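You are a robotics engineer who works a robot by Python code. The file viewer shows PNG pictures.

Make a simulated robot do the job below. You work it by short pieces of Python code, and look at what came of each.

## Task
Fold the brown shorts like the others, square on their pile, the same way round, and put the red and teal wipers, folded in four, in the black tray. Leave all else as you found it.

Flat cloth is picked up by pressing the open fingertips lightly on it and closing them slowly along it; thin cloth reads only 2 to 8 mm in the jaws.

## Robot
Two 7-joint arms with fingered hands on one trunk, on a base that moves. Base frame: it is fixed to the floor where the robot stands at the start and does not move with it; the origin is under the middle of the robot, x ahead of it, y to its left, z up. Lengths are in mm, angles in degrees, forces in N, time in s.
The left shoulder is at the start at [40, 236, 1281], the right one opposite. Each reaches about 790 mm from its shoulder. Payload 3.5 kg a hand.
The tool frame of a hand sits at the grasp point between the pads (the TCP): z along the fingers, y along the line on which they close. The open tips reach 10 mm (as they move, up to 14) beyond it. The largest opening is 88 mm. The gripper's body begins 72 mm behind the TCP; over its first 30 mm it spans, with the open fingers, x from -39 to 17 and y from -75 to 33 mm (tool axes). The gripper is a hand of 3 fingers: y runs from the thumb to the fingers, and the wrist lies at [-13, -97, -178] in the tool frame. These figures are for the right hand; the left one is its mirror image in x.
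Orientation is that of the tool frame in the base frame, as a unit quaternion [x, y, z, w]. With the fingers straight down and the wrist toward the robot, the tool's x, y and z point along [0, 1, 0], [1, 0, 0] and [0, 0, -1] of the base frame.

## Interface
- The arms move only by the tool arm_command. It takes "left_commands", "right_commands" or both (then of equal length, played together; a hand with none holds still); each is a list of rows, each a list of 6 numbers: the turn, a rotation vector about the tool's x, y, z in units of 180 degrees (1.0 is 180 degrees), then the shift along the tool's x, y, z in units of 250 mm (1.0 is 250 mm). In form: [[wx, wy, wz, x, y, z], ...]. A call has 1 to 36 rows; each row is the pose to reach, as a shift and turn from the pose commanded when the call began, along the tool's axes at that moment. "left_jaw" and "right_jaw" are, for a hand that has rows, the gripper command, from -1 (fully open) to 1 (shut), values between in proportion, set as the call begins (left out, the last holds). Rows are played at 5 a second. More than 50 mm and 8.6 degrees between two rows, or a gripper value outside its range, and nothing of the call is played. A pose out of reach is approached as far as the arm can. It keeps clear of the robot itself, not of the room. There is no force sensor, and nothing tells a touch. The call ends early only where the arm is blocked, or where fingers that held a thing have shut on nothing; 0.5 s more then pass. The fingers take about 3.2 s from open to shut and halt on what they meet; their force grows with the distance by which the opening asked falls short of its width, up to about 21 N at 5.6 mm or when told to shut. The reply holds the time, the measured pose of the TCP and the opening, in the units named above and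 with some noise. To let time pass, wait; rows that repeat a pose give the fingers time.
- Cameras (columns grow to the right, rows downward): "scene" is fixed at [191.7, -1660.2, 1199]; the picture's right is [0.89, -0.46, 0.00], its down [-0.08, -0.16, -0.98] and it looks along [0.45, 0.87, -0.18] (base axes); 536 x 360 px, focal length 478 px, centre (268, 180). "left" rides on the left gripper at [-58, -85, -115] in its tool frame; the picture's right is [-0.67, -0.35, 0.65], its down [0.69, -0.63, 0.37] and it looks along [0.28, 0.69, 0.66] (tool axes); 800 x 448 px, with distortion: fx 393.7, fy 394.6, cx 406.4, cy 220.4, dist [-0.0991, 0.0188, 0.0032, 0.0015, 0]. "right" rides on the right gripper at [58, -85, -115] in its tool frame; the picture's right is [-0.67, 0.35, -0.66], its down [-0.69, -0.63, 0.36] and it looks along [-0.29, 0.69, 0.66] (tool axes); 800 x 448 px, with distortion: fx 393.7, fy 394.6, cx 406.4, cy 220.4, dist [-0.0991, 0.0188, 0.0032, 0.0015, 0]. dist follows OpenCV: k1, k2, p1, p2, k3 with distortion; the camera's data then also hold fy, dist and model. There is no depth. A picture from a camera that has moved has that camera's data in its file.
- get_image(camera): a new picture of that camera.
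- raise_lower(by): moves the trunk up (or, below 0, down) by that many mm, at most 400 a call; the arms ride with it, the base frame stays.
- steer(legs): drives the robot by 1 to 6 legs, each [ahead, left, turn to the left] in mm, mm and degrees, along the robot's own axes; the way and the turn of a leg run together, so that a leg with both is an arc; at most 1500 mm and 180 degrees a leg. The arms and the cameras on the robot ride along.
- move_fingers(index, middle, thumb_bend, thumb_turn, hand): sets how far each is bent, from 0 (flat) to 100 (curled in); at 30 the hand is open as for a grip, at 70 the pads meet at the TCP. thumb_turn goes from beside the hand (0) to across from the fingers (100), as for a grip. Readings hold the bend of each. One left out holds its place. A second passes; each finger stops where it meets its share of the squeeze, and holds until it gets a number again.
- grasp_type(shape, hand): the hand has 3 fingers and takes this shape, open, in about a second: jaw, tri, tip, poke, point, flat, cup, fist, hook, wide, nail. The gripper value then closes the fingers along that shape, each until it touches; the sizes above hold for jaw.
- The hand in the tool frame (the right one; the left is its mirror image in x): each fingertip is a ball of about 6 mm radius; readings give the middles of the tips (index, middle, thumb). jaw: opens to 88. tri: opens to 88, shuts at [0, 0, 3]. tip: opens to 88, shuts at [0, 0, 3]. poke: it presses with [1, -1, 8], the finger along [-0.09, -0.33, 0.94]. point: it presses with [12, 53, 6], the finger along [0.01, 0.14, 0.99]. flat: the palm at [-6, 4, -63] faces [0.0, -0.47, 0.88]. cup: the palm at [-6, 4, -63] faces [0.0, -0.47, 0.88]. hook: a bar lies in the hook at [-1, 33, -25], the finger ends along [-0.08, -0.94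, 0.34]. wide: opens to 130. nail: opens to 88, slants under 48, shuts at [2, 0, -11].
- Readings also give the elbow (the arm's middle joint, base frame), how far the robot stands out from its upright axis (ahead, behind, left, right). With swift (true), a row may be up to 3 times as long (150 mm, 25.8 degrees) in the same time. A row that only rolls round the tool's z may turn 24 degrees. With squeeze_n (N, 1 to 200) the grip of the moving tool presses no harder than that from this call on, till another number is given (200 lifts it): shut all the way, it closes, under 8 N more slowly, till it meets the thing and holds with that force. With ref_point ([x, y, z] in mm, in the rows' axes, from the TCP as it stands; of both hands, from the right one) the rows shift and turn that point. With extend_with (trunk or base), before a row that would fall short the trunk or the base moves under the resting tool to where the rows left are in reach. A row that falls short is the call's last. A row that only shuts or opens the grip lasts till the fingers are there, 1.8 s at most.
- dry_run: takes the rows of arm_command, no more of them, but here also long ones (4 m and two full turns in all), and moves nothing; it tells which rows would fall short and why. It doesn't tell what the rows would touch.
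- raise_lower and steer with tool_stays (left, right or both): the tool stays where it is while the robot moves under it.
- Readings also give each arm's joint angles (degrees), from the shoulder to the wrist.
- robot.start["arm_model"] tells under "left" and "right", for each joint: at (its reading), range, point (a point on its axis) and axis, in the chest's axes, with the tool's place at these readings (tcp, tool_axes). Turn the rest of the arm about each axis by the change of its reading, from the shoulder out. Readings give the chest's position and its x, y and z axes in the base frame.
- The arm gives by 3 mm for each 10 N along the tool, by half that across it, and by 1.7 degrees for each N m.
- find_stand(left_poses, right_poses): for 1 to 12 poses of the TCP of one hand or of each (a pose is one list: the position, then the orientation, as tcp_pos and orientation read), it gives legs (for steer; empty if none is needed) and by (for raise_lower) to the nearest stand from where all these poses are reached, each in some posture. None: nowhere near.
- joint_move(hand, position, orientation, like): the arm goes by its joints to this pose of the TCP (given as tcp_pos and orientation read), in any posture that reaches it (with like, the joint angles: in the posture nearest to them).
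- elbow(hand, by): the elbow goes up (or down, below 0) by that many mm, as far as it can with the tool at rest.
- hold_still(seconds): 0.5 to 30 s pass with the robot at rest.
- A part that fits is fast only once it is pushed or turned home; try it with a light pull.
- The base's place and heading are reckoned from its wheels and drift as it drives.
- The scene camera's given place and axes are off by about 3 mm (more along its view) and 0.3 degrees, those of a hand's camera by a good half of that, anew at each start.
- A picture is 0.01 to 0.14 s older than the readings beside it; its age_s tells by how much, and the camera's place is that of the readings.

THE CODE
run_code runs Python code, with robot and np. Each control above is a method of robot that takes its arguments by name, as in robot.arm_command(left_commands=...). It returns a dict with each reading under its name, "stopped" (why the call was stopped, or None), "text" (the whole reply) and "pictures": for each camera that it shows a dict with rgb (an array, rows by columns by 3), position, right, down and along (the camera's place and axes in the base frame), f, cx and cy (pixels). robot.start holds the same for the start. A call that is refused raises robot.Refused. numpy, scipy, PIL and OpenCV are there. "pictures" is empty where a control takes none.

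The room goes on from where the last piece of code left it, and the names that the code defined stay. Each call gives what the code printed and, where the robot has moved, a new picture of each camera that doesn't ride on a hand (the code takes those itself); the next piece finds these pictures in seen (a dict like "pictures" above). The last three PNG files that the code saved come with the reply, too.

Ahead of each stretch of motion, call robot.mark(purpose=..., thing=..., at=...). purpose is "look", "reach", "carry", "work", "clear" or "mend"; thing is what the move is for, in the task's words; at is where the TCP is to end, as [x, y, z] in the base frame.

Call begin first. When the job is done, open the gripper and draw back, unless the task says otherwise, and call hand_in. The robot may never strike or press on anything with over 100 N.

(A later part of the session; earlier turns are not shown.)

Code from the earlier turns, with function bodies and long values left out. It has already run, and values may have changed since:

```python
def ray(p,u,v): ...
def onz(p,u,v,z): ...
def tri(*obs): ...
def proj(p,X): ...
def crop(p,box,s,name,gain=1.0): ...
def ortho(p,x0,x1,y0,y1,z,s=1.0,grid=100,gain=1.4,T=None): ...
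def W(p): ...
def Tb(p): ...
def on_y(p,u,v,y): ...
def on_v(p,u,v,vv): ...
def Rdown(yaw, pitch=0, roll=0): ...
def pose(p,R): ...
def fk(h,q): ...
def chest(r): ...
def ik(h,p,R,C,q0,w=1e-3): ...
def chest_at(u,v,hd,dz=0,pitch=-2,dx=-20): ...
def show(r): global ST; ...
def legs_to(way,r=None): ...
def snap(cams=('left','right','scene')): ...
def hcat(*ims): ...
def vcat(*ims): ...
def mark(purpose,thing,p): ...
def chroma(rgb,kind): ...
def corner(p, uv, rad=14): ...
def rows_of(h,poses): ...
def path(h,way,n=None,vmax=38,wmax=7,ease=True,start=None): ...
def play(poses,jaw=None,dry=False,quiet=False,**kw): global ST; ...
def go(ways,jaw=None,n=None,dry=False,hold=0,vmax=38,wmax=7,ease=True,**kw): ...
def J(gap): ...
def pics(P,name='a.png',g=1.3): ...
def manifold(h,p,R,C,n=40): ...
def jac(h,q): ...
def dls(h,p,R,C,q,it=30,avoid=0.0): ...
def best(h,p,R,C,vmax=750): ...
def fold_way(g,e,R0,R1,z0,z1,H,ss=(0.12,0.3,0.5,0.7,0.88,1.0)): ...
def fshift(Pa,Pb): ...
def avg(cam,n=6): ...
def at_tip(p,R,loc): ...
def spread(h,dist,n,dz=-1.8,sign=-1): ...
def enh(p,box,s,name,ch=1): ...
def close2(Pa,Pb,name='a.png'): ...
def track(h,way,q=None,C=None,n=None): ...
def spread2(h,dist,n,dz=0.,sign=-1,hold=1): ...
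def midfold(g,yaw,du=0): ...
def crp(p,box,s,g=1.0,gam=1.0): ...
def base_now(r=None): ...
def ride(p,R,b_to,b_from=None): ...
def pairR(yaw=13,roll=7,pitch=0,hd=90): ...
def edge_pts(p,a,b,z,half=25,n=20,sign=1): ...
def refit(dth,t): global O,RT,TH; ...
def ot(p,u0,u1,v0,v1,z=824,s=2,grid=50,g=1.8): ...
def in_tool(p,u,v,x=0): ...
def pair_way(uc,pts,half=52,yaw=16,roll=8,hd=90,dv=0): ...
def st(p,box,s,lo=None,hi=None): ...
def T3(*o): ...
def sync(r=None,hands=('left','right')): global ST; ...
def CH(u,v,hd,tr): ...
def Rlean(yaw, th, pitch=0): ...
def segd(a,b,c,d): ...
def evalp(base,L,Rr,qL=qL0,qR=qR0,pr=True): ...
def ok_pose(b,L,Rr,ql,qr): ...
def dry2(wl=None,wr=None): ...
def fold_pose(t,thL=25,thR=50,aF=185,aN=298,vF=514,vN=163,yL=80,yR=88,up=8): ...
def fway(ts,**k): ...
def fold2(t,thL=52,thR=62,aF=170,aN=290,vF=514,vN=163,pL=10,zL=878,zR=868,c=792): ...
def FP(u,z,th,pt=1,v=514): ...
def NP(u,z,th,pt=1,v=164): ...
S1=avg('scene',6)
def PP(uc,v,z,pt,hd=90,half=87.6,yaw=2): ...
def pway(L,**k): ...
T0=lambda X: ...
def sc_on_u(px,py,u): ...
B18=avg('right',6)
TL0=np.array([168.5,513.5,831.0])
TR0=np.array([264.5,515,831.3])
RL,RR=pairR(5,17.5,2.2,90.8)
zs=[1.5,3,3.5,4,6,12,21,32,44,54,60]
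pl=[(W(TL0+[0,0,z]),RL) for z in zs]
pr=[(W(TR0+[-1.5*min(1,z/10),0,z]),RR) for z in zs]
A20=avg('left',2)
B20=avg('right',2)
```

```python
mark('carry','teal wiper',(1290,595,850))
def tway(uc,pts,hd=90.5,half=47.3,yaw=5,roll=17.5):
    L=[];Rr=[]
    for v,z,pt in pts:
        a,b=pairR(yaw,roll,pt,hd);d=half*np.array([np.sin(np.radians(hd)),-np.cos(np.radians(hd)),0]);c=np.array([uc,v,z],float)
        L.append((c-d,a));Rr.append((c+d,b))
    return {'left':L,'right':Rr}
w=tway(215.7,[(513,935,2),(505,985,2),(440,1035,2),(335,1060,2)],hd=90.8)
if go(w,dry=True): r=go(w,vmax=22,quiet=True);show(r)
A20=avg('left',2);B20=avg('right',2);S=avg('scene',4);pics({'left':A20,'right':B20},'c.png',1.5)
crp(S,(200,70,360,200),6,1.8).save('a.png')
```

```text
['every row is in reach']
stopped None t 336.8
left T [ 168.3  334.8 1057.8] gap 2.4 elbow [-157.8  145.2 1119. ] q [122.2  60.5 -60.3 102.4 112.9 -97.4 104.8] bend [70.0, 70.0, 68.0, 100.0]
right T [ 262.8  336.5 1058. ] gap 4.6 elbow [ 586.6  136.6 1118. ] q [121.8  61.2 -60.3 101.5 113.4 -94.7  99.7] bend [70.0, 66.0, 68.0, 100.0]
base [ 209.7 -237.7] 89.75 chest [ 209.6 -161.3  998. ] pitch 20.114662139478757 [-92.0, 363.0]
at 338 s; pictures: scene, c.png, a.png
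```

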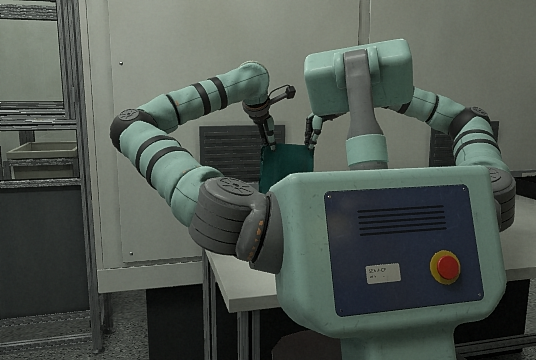

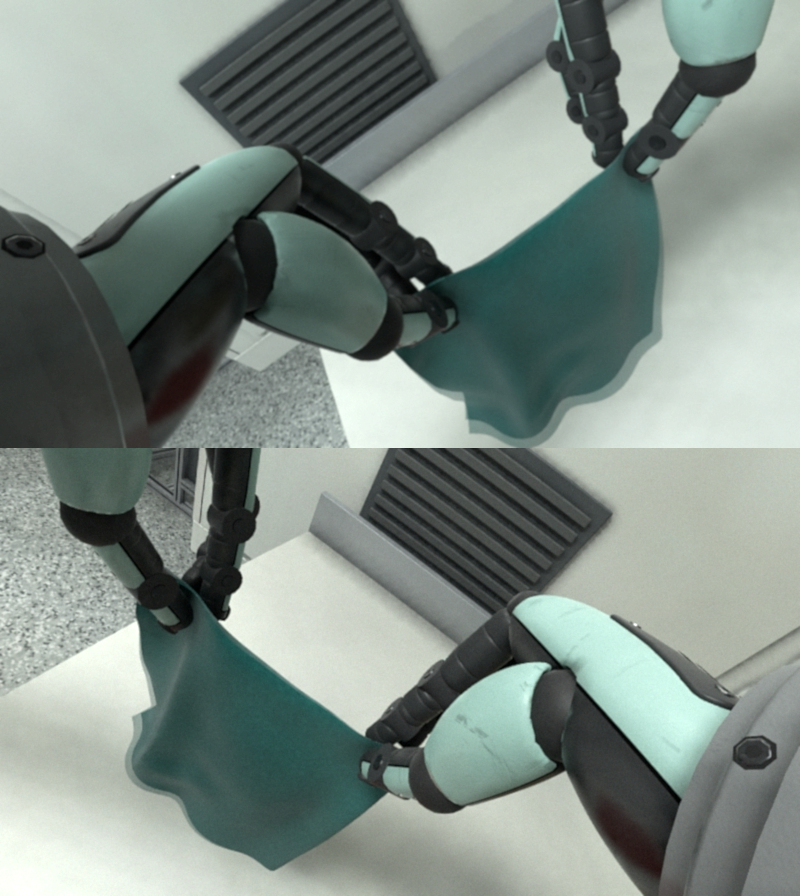

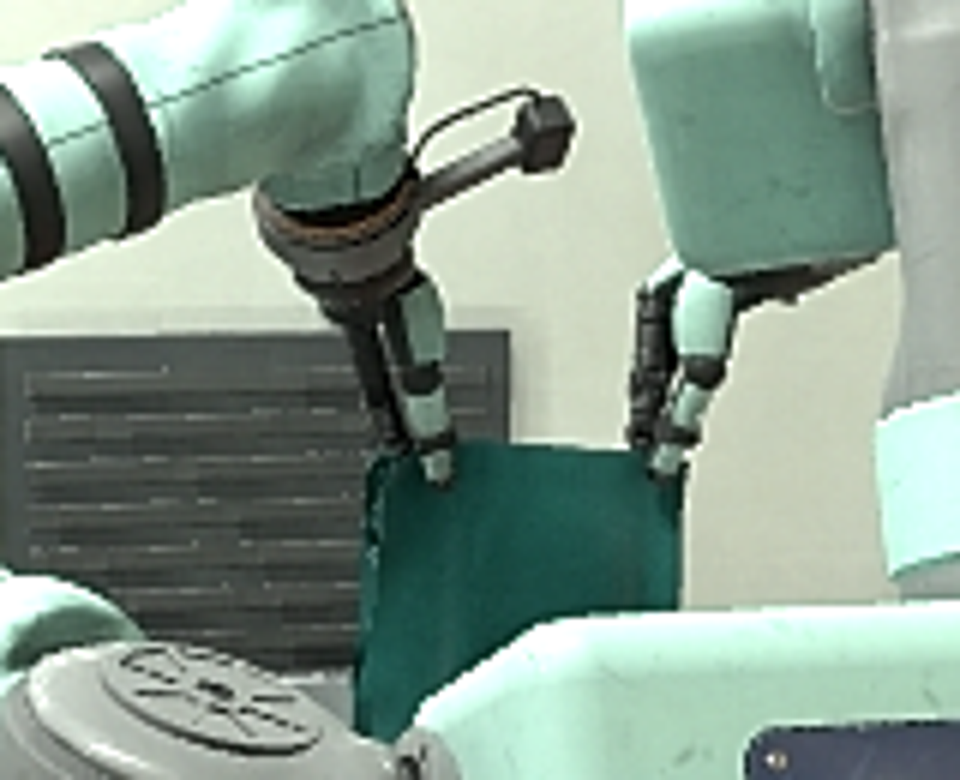

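```python
r=robot.steer(legs=legs_to([(1272,-182,90)]));sync(r);show(r)
A21=avg('left',4);B21=avg('right',4);pics({'left':A21,'right':B21},'c.png',1.5)
vcat(hcat(ot(A21,1100,1700,350,800,878,1.2,50,2.2),ot(B21,1100,1700,350,800,878,1.2,50,2.2))).save('a.png')
```

```text
stopped None t 343.3
left T [1219.1  386.2 1058.1] gap 2.4 elbow [ 895.6  192.7 1119. ] q [122.3  60.4 -60.3 102.3 113.  -97.4 104.8] bend [70.0, 70.0, 68.0, 100.0]
right T [1313.3  388.6 1057.9] gap 4.6 elbow [1640.5  192.3 1117. ] q [121.8  61.2 -60.3 101.5 113.4 -94.7  99.6] bend [70.0, 66.0, 68.0, 100.0]
base [1266.5 -186.2] 89.94999999999999 chest [1265.4 -109.5  998. ] pitch 20.114662139478757 [-91.0, 363.0]
at 345 s; pictures: scene, c.png, a.png
```

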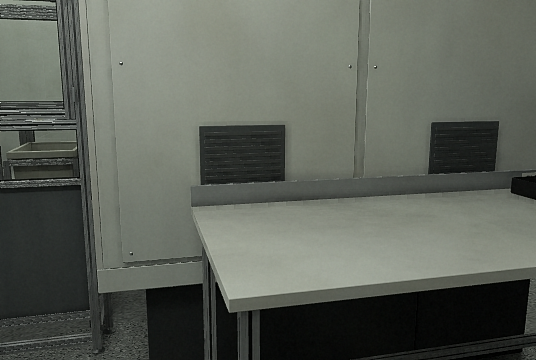

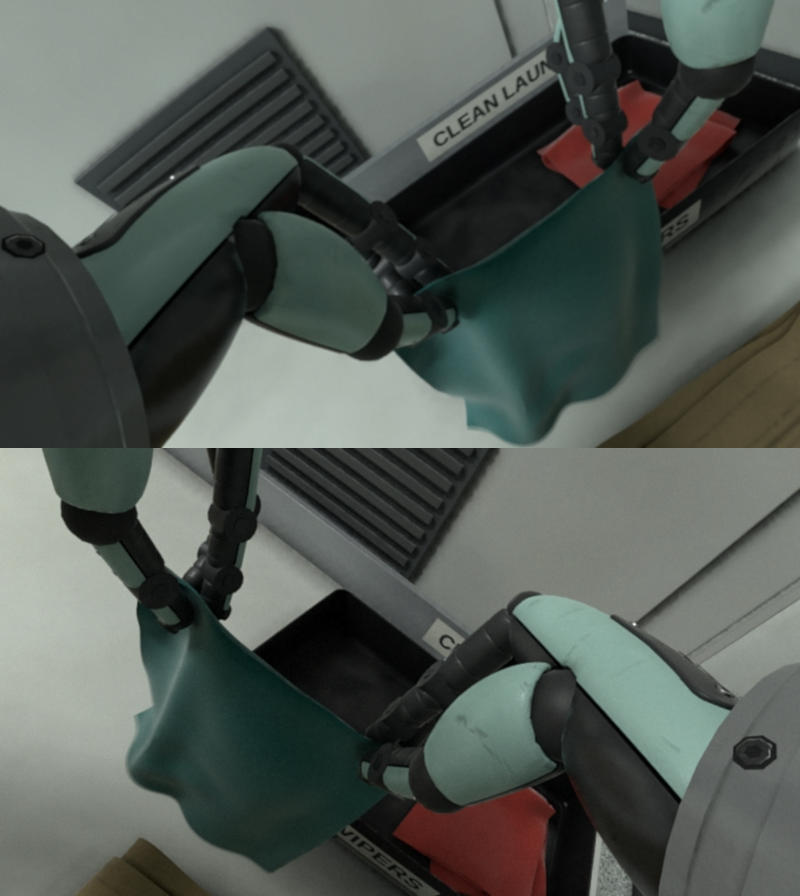

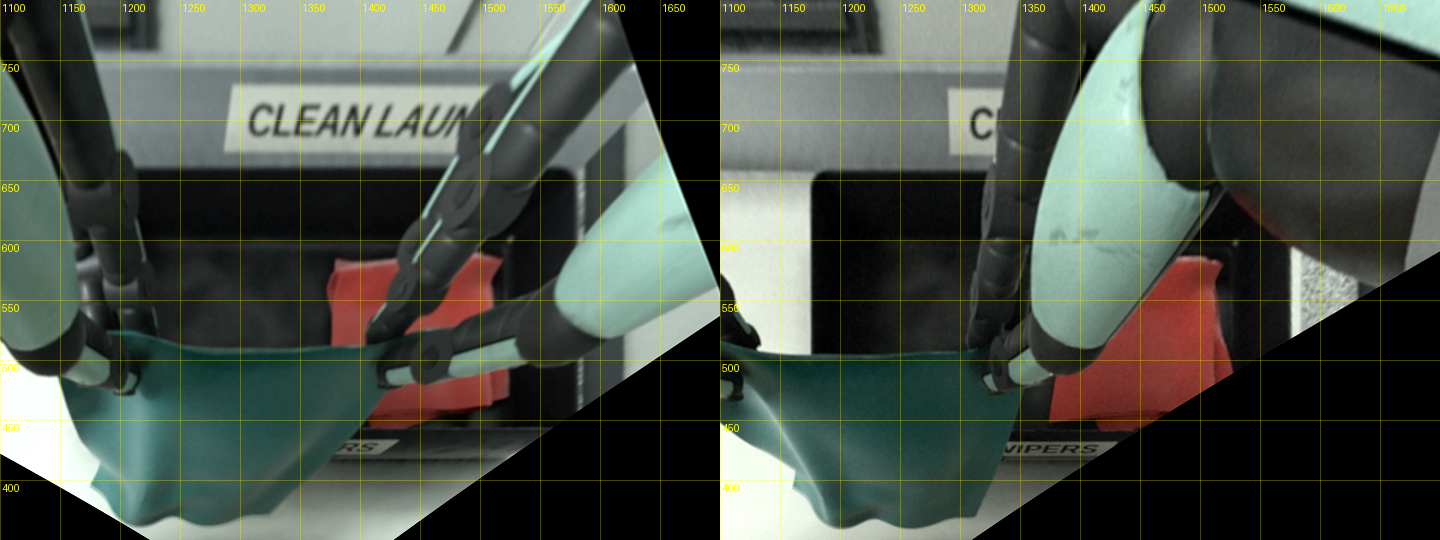

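```python
lay=[(410,1005,2),(456,958,2),(500,926,2),(546,895,3),(580,867,4),(602,850,4)]
w=tway(1291,lay,hd=90.3,half=48)
wd=tway(1291,lay+[(609,857,5),(607,880,6)],hd=90.3,half=48)
ok=go(wd,dry=True)
for h in wd: track(h,wd[h],n=4)
if ok:
    r=go(tway(1291,lay[:4],hd=90.3,half=48),vmax=20,quiet=True);show(r)
    A21=avg('left',2);B21=avg('right',2);pics({'left':A21,'right':B21},'c.png',1.7)
```

```text
['every row is in reach']
   left [1243.5  412.3 1001. ] 0.1 [115.5  54.6 -61.8 100.7 102.2 -91.3 103. ] [ 911.3  219.3 1082.6]
   left [1243.   490.4  932.5] 0.0 [106.4  46.8 -61.3  85.2  90.9 -81.5  88.6] [ 936.1  238.9 1029.6]
   left [1243.   574.1  871.6] 0.0 [102.3  34.7 -59.8  59.4  83.2 -68.   67.9] [988.5 252.2 990.3]
   left [1243.   606.7  880. ] 0.2 [104.9  29.1 -58.2  45.3  83.7 -63.3  57.2] [1020.8  255.1  996.6]
   right [1339.6  412.7 1000.9] 0.1 [112.   64.3 -59.9 104.7 104.8 -87.9  95.9] [1661.1  195.2 1079.8]
   right [1339.   491.   932.4] 0.0 [103.4  55.3 -60.1  89.2  94.  -78.5  82.5] [1633.6  221.4 1030.6]
   right [1339.   574.6  871.6] 0.0 [ 99.3  42.7 -58.9  64.3  87.  -66.7  63.1] [1581.5  243.3  990.1]
   right [1339.   607.3  880. ] 0.1 [101.8  37.3 -57.5  51.4  87.5 -63.2  53.5] [1551.5  250.6  994.2]
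stopped None t 349.5
left T [1244.3  545.8  894.3] gap 2.4 elbow [ 966.4  243.6 1010. ] q [104.1  40.4 -61.6  70.3  86.5 -73.   76.3] bend [70.0, 70.0, 68.0, 100.0]
right T [1339.2  547.   894. ] gap 4.6 elbow [1603.3  233.2 1008. ] q [101.4  47.5 -60.4  73.9  89.8 -71.5  70.9] bend [70.0, 66.0, 68.0, 100.0]
base [1266.4 -186.2] 89.94999999999999 chest [1266.3 -108.5  998. ] pitch 20.175691516516107 [-91.0, 363.0]
at 349 s; pictures: scene, c.png
```

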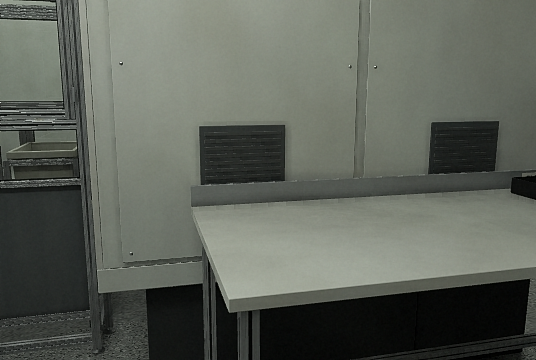

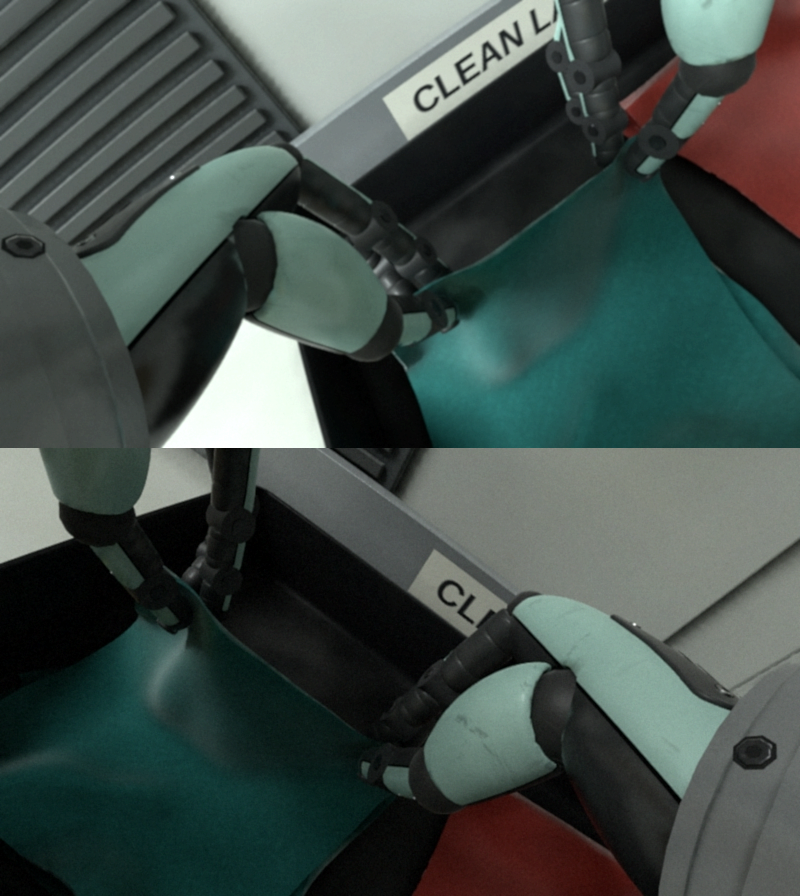

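```python
r=go(tway(1291,[(580,866,4),(603,847,4)],hd=90.3,half=48),vmax=16,quiet=True)
mark('clear','teal wiper',(1291,607,885))
r=go(tway(1291,[(609,853,5)],hd=90.3,half=48),jaw={'left':J(36),'right':J(36)},n=7,quiet=True)
r=go(tway(1291,[(607,885,6)],hd=90.3,half=48),vmax=13,quiet=True);show(r)
A21=avg('left',3);B21=avg('right',3);pics({'left':A21,'right':B21},'c.png',1.7)
hcat(ot(A21,1150,1450,420,700,830),ot(B21,1150,1450,420,700,830)).save('a.png')
```

```text
stopped None t 355.3
left T [1243.6  606.6  885.3] gap 35.4 elbow [1018.9  251.5 1003. ] q [105.6  30.2 -58.5  46.5  84.8 -64.5  58.1] bend [54.0, 53.0, 55.0, 100.0]
right T [1339.   608.5  884.2] gap 36.7 elbow [1550.7  247.7 1000. ] q [102.8  37.  -57.5  50.9  88.3 -64.5  53.7] bend [54.0, 53.0, 55.0, 100.0]
base [1266.4 -186.2] 89.94999999999999 chest [1266.3 -108.3  997.9] pitch 20.19400498485997 [-91.0, 363.0]
at 355 s; pictures: scene, c.png, a.png
```

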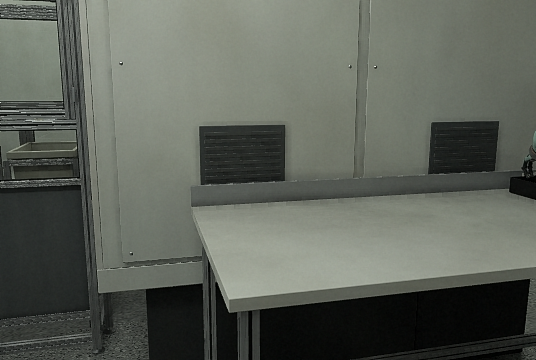

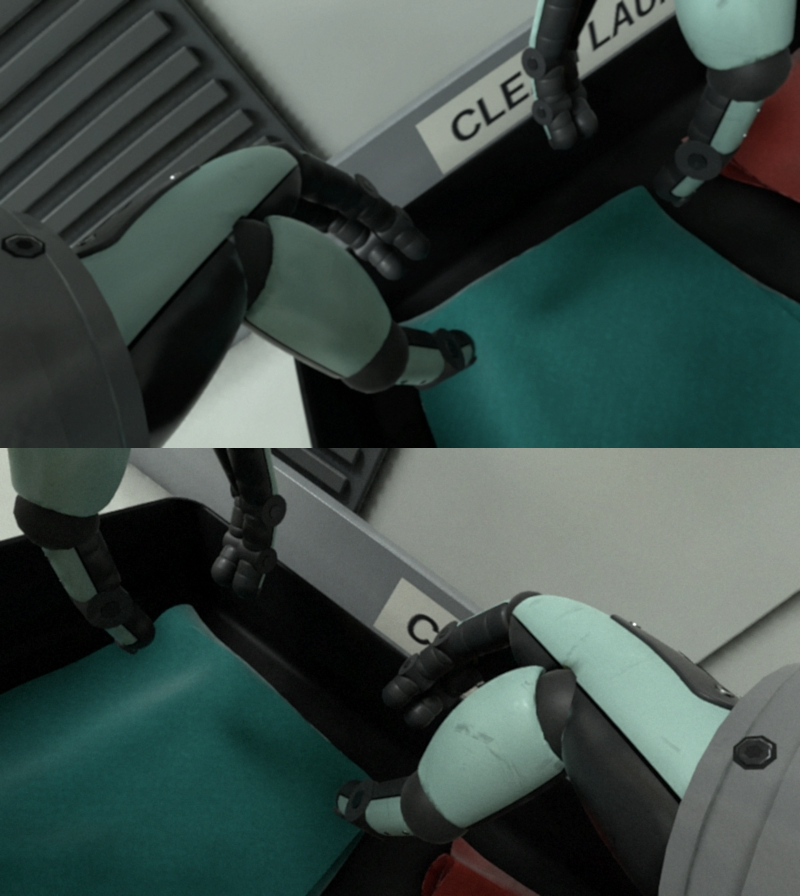

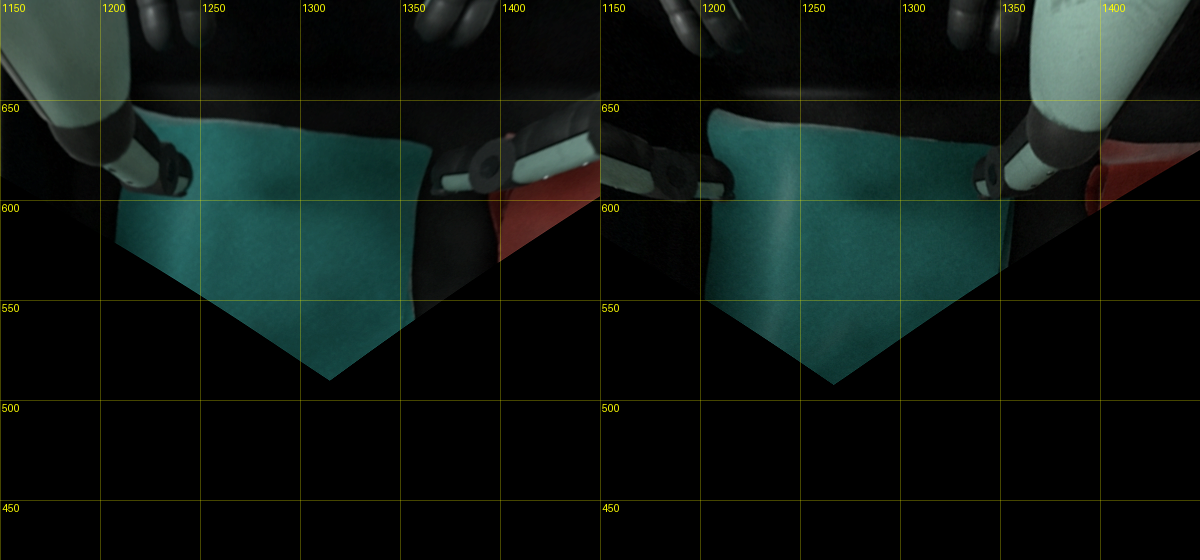

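```python
mark('clear','teal wiper',(1330,430,1020))
a,b=pairR(7,14,4,90);a2,b2=pairR(12,7,-6,90)
w={'left':[((1245,590,920),a),((1255,425,1015),a2)],'right':[((1345,590,920),b),((1445,425,1015),b2)]}
if go(w,dry=True): r=go(w,jaw={'left':J(60),'right':J(60)},vmax=32,quiet=True);show(r)
A22=avg('left',6);B22=avg('right',6);pics({'left':A22,'right':B22},'c.png',1.7)
vcat(ot(A22,1150,1620,420,700,831,2.6,50,2.0),ot(B22,1150,1620,420,700,831,2.6,50,2.0)).save('a.png')
```

```text
['every row is in reach']
stopped None t 358.8
left T [1255.9  424.7 1015.3] gap 59.9 elbow [ 965.4  227.2 1102. ] q [ 121.2   45.4  -62.1   83.2  115.4 -104.6   89.5] bend [43.0, 43.0, 43.0, 99.0]
right T [1445.4  425.8 1014.7] gap 57.8 elbow [1687.3  170.6 1087. ] q [ 112.2   70.2  -57.7   92.8  121.8 -101.3   73. ] bend [43.0, 43.0, 44.0, 99.0]
base [1266.4 -186.2] 89.94999999999999 chest [1266.8 -109.1  998. ] pitch 20.139071029036106 [-91.0, 363.0]
at 359 s; pictures: scene, c.png, a.png
```

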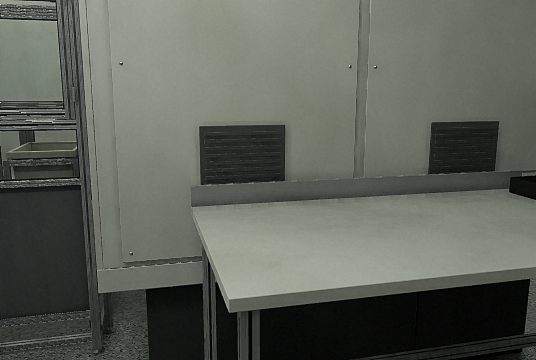

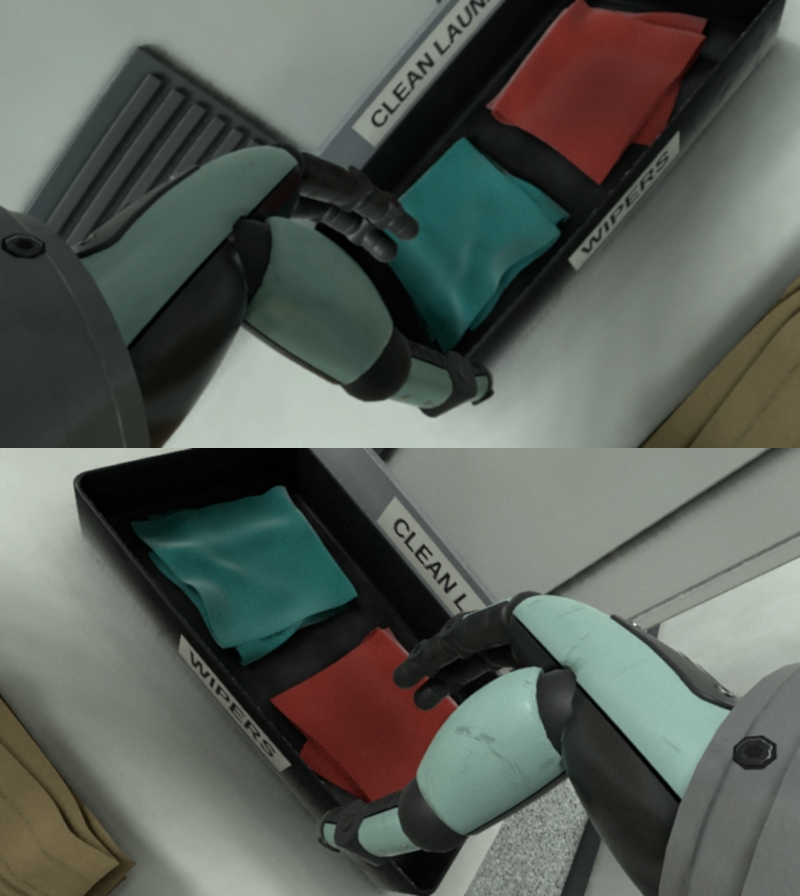

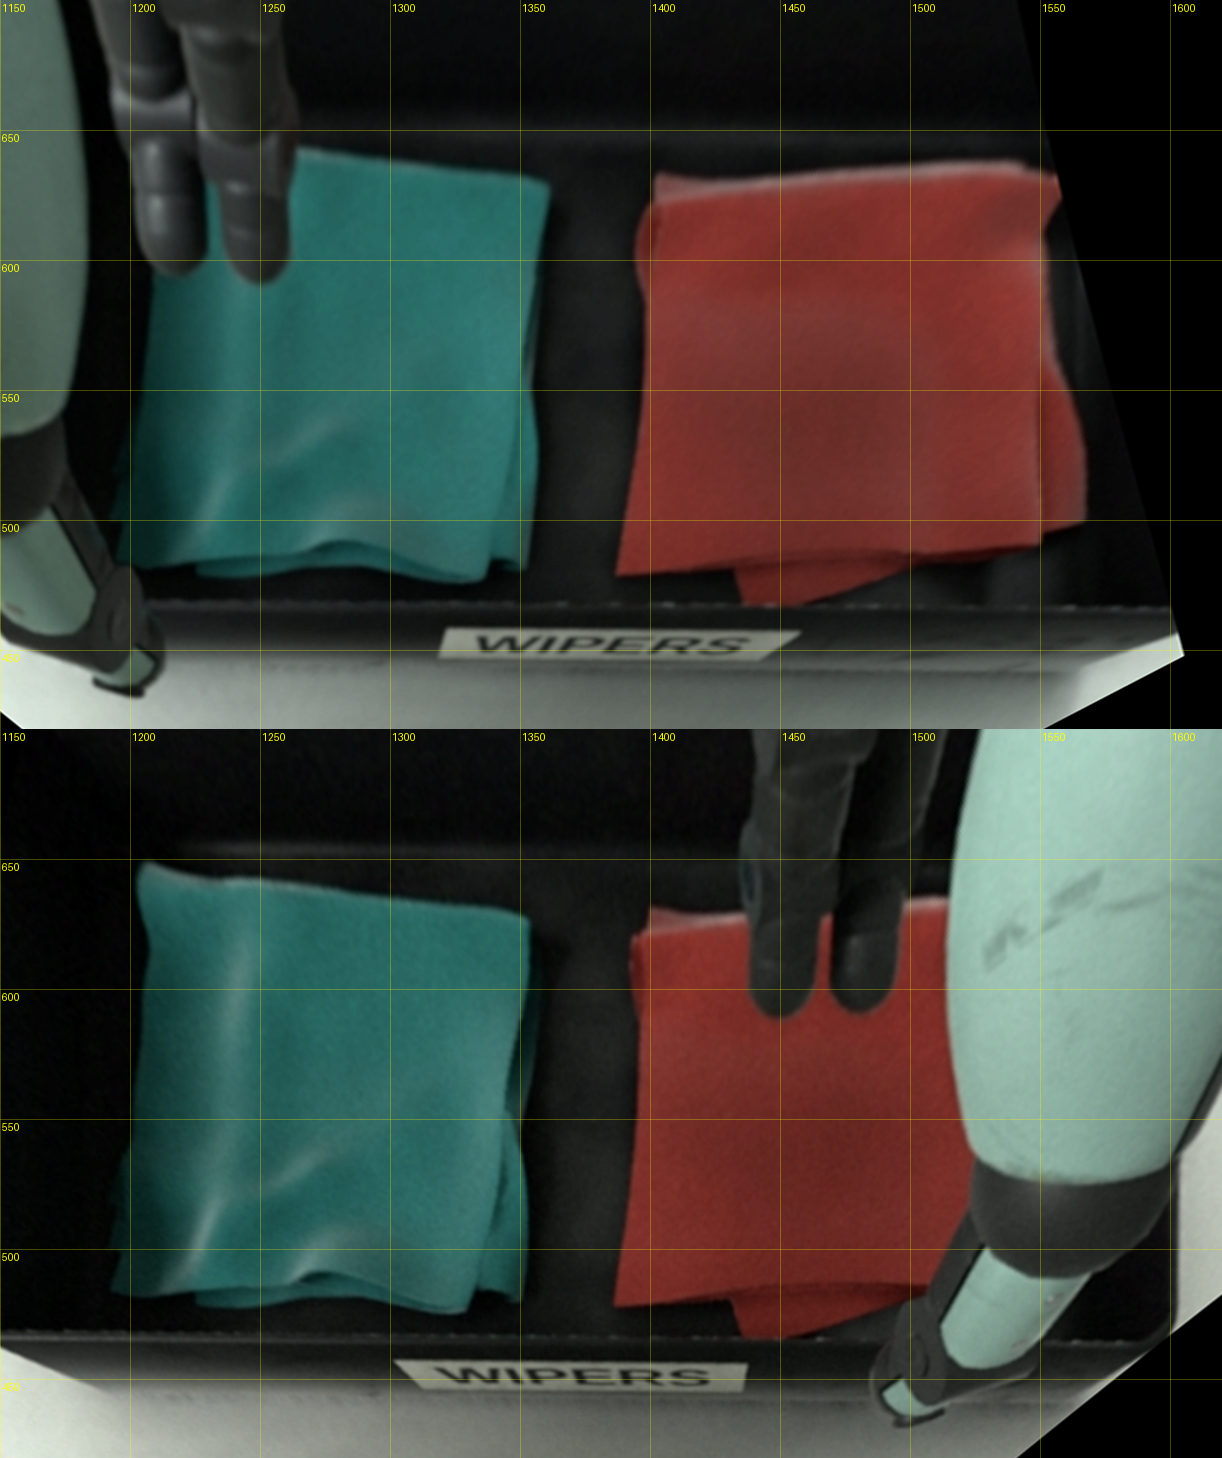

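```python
mark('clear','teal wiper',(1350,115,1015))
r=robot.steer(legs=[[-310,0,0]]);sync(r);show(r)
A23=avg('left',6);B23=avg('right',6);pics({'left':A23,'right':B23},'c.png',1.6)
hcat(ot(A23,1150,1620,0,700,858,1.4),ot(B23,1150,1620,0,700,858,1.4)).save('a.png')
```

```text
stopped None t 361.3
left T [1259.4  109.8 1016.4] gap 59.9 elbow [ 968.1  -84.7 1102. ] q [ 121.2   45.4  -62.1   83.2  115.3 -104.5   89.5] bend [43.0, 43.0, 43.0, 99.0]
right T [1448.5  109.5 1015.9] gap 57.8 elbow [1689.8 -145.4 1088. ] q [ 112.3   70.3  -57.6   92.9  121.8 -101.3   73. ] bend [43.0, 43.0, 44.0, 99.0]
base [1266.  -502.3] 89.75 chest [1267.2 -424.2  998.2] pitch 20.065855777431747 [-91.0, 363.0]
at 361 s; pictures: scene, c.png, a.png
```

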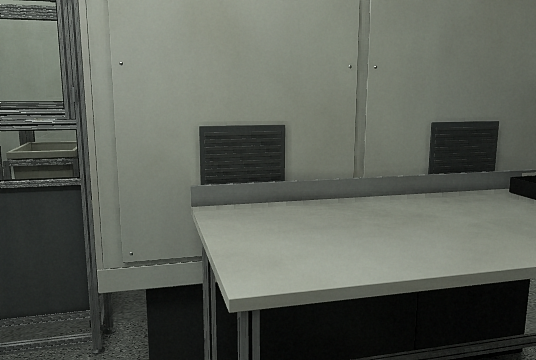

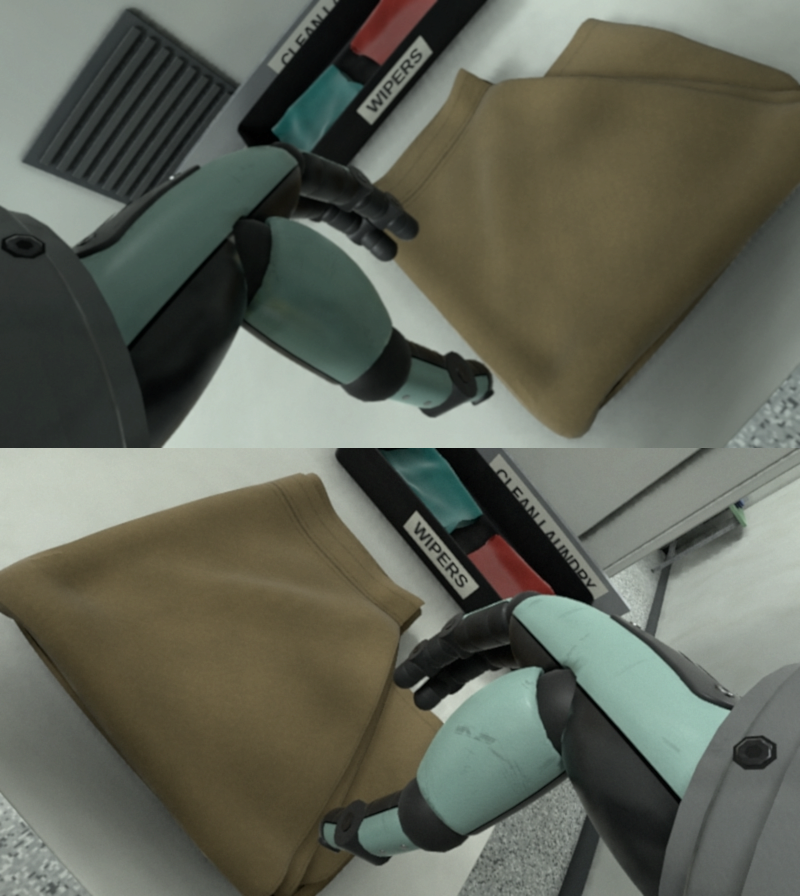

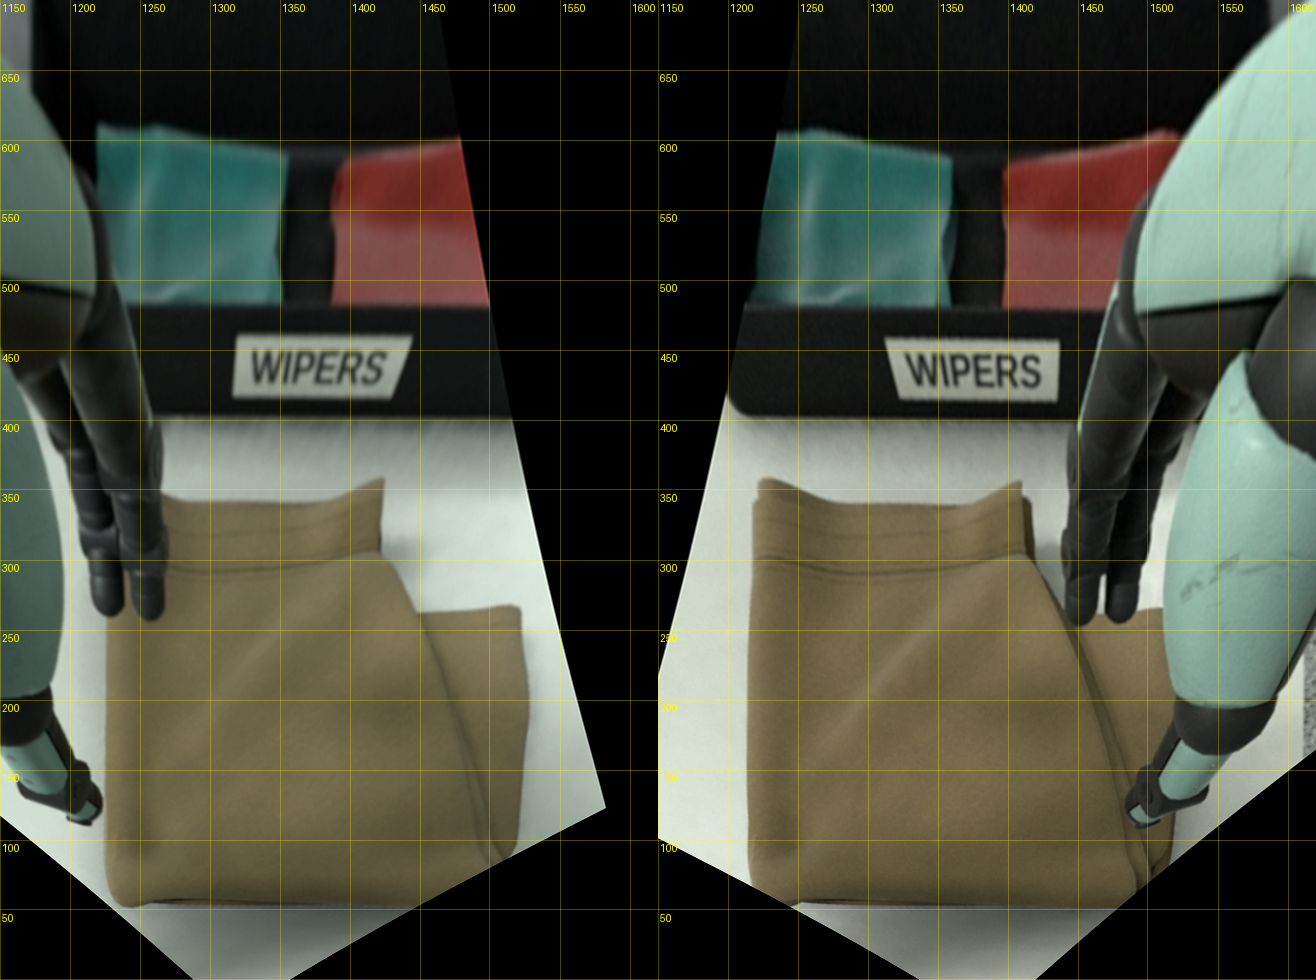

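```python
Sn=avg('scene',10)
hcat(crp(S1 if False else S,(496,160,536,205),12,1.8),crp(Sn,(496,160,536,205),12,1.8)).save('a.png')
for nm,p in (('before teal',B18),('now',B23)):
    E=edge_pts(p,(1260,445),(1420,445),822,half=22,n=10,sign=1);k=np.polyfit(E[:,0],E[:,1],1)
    F=edge_pts(p,(1300,60),(1440,60),850,half=18,n=10,sign=1);kf=np.polyfit(F[:,0],F[:,1],1)
    print(nm,'tray foot v at u=1260,1420',np.polyval(k,[1260,1420]).round(1),'pile front',np.polyval(kf,1370).round(1))
```

```text
before teal tray foot v at u=1260,1420 [447.5 448.8] pile front 61.0
now tray foot v at u=1260,1420 [448.3 446.1] pile front 53.3
at 361 s; pictures: a.png
```

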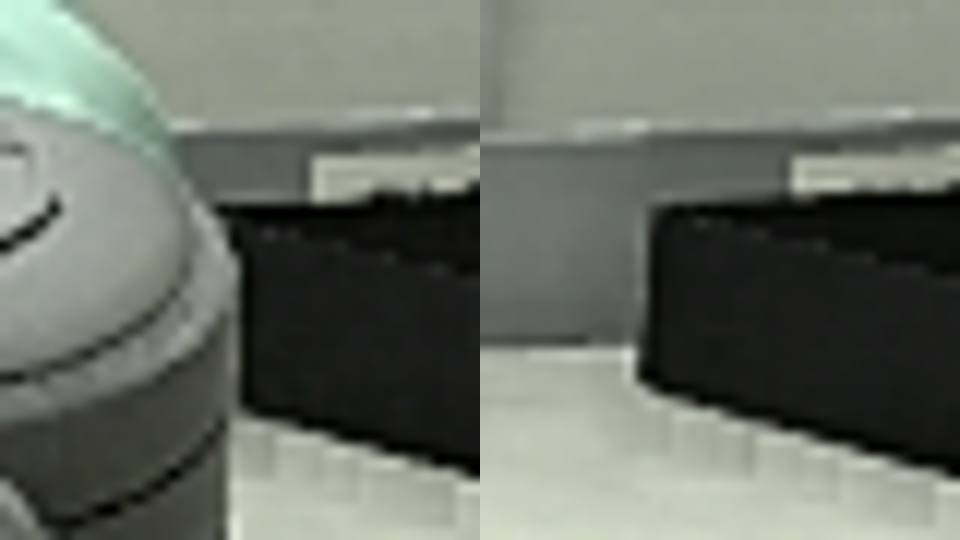

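Request:
hand_in()

```text
Handed in.
```

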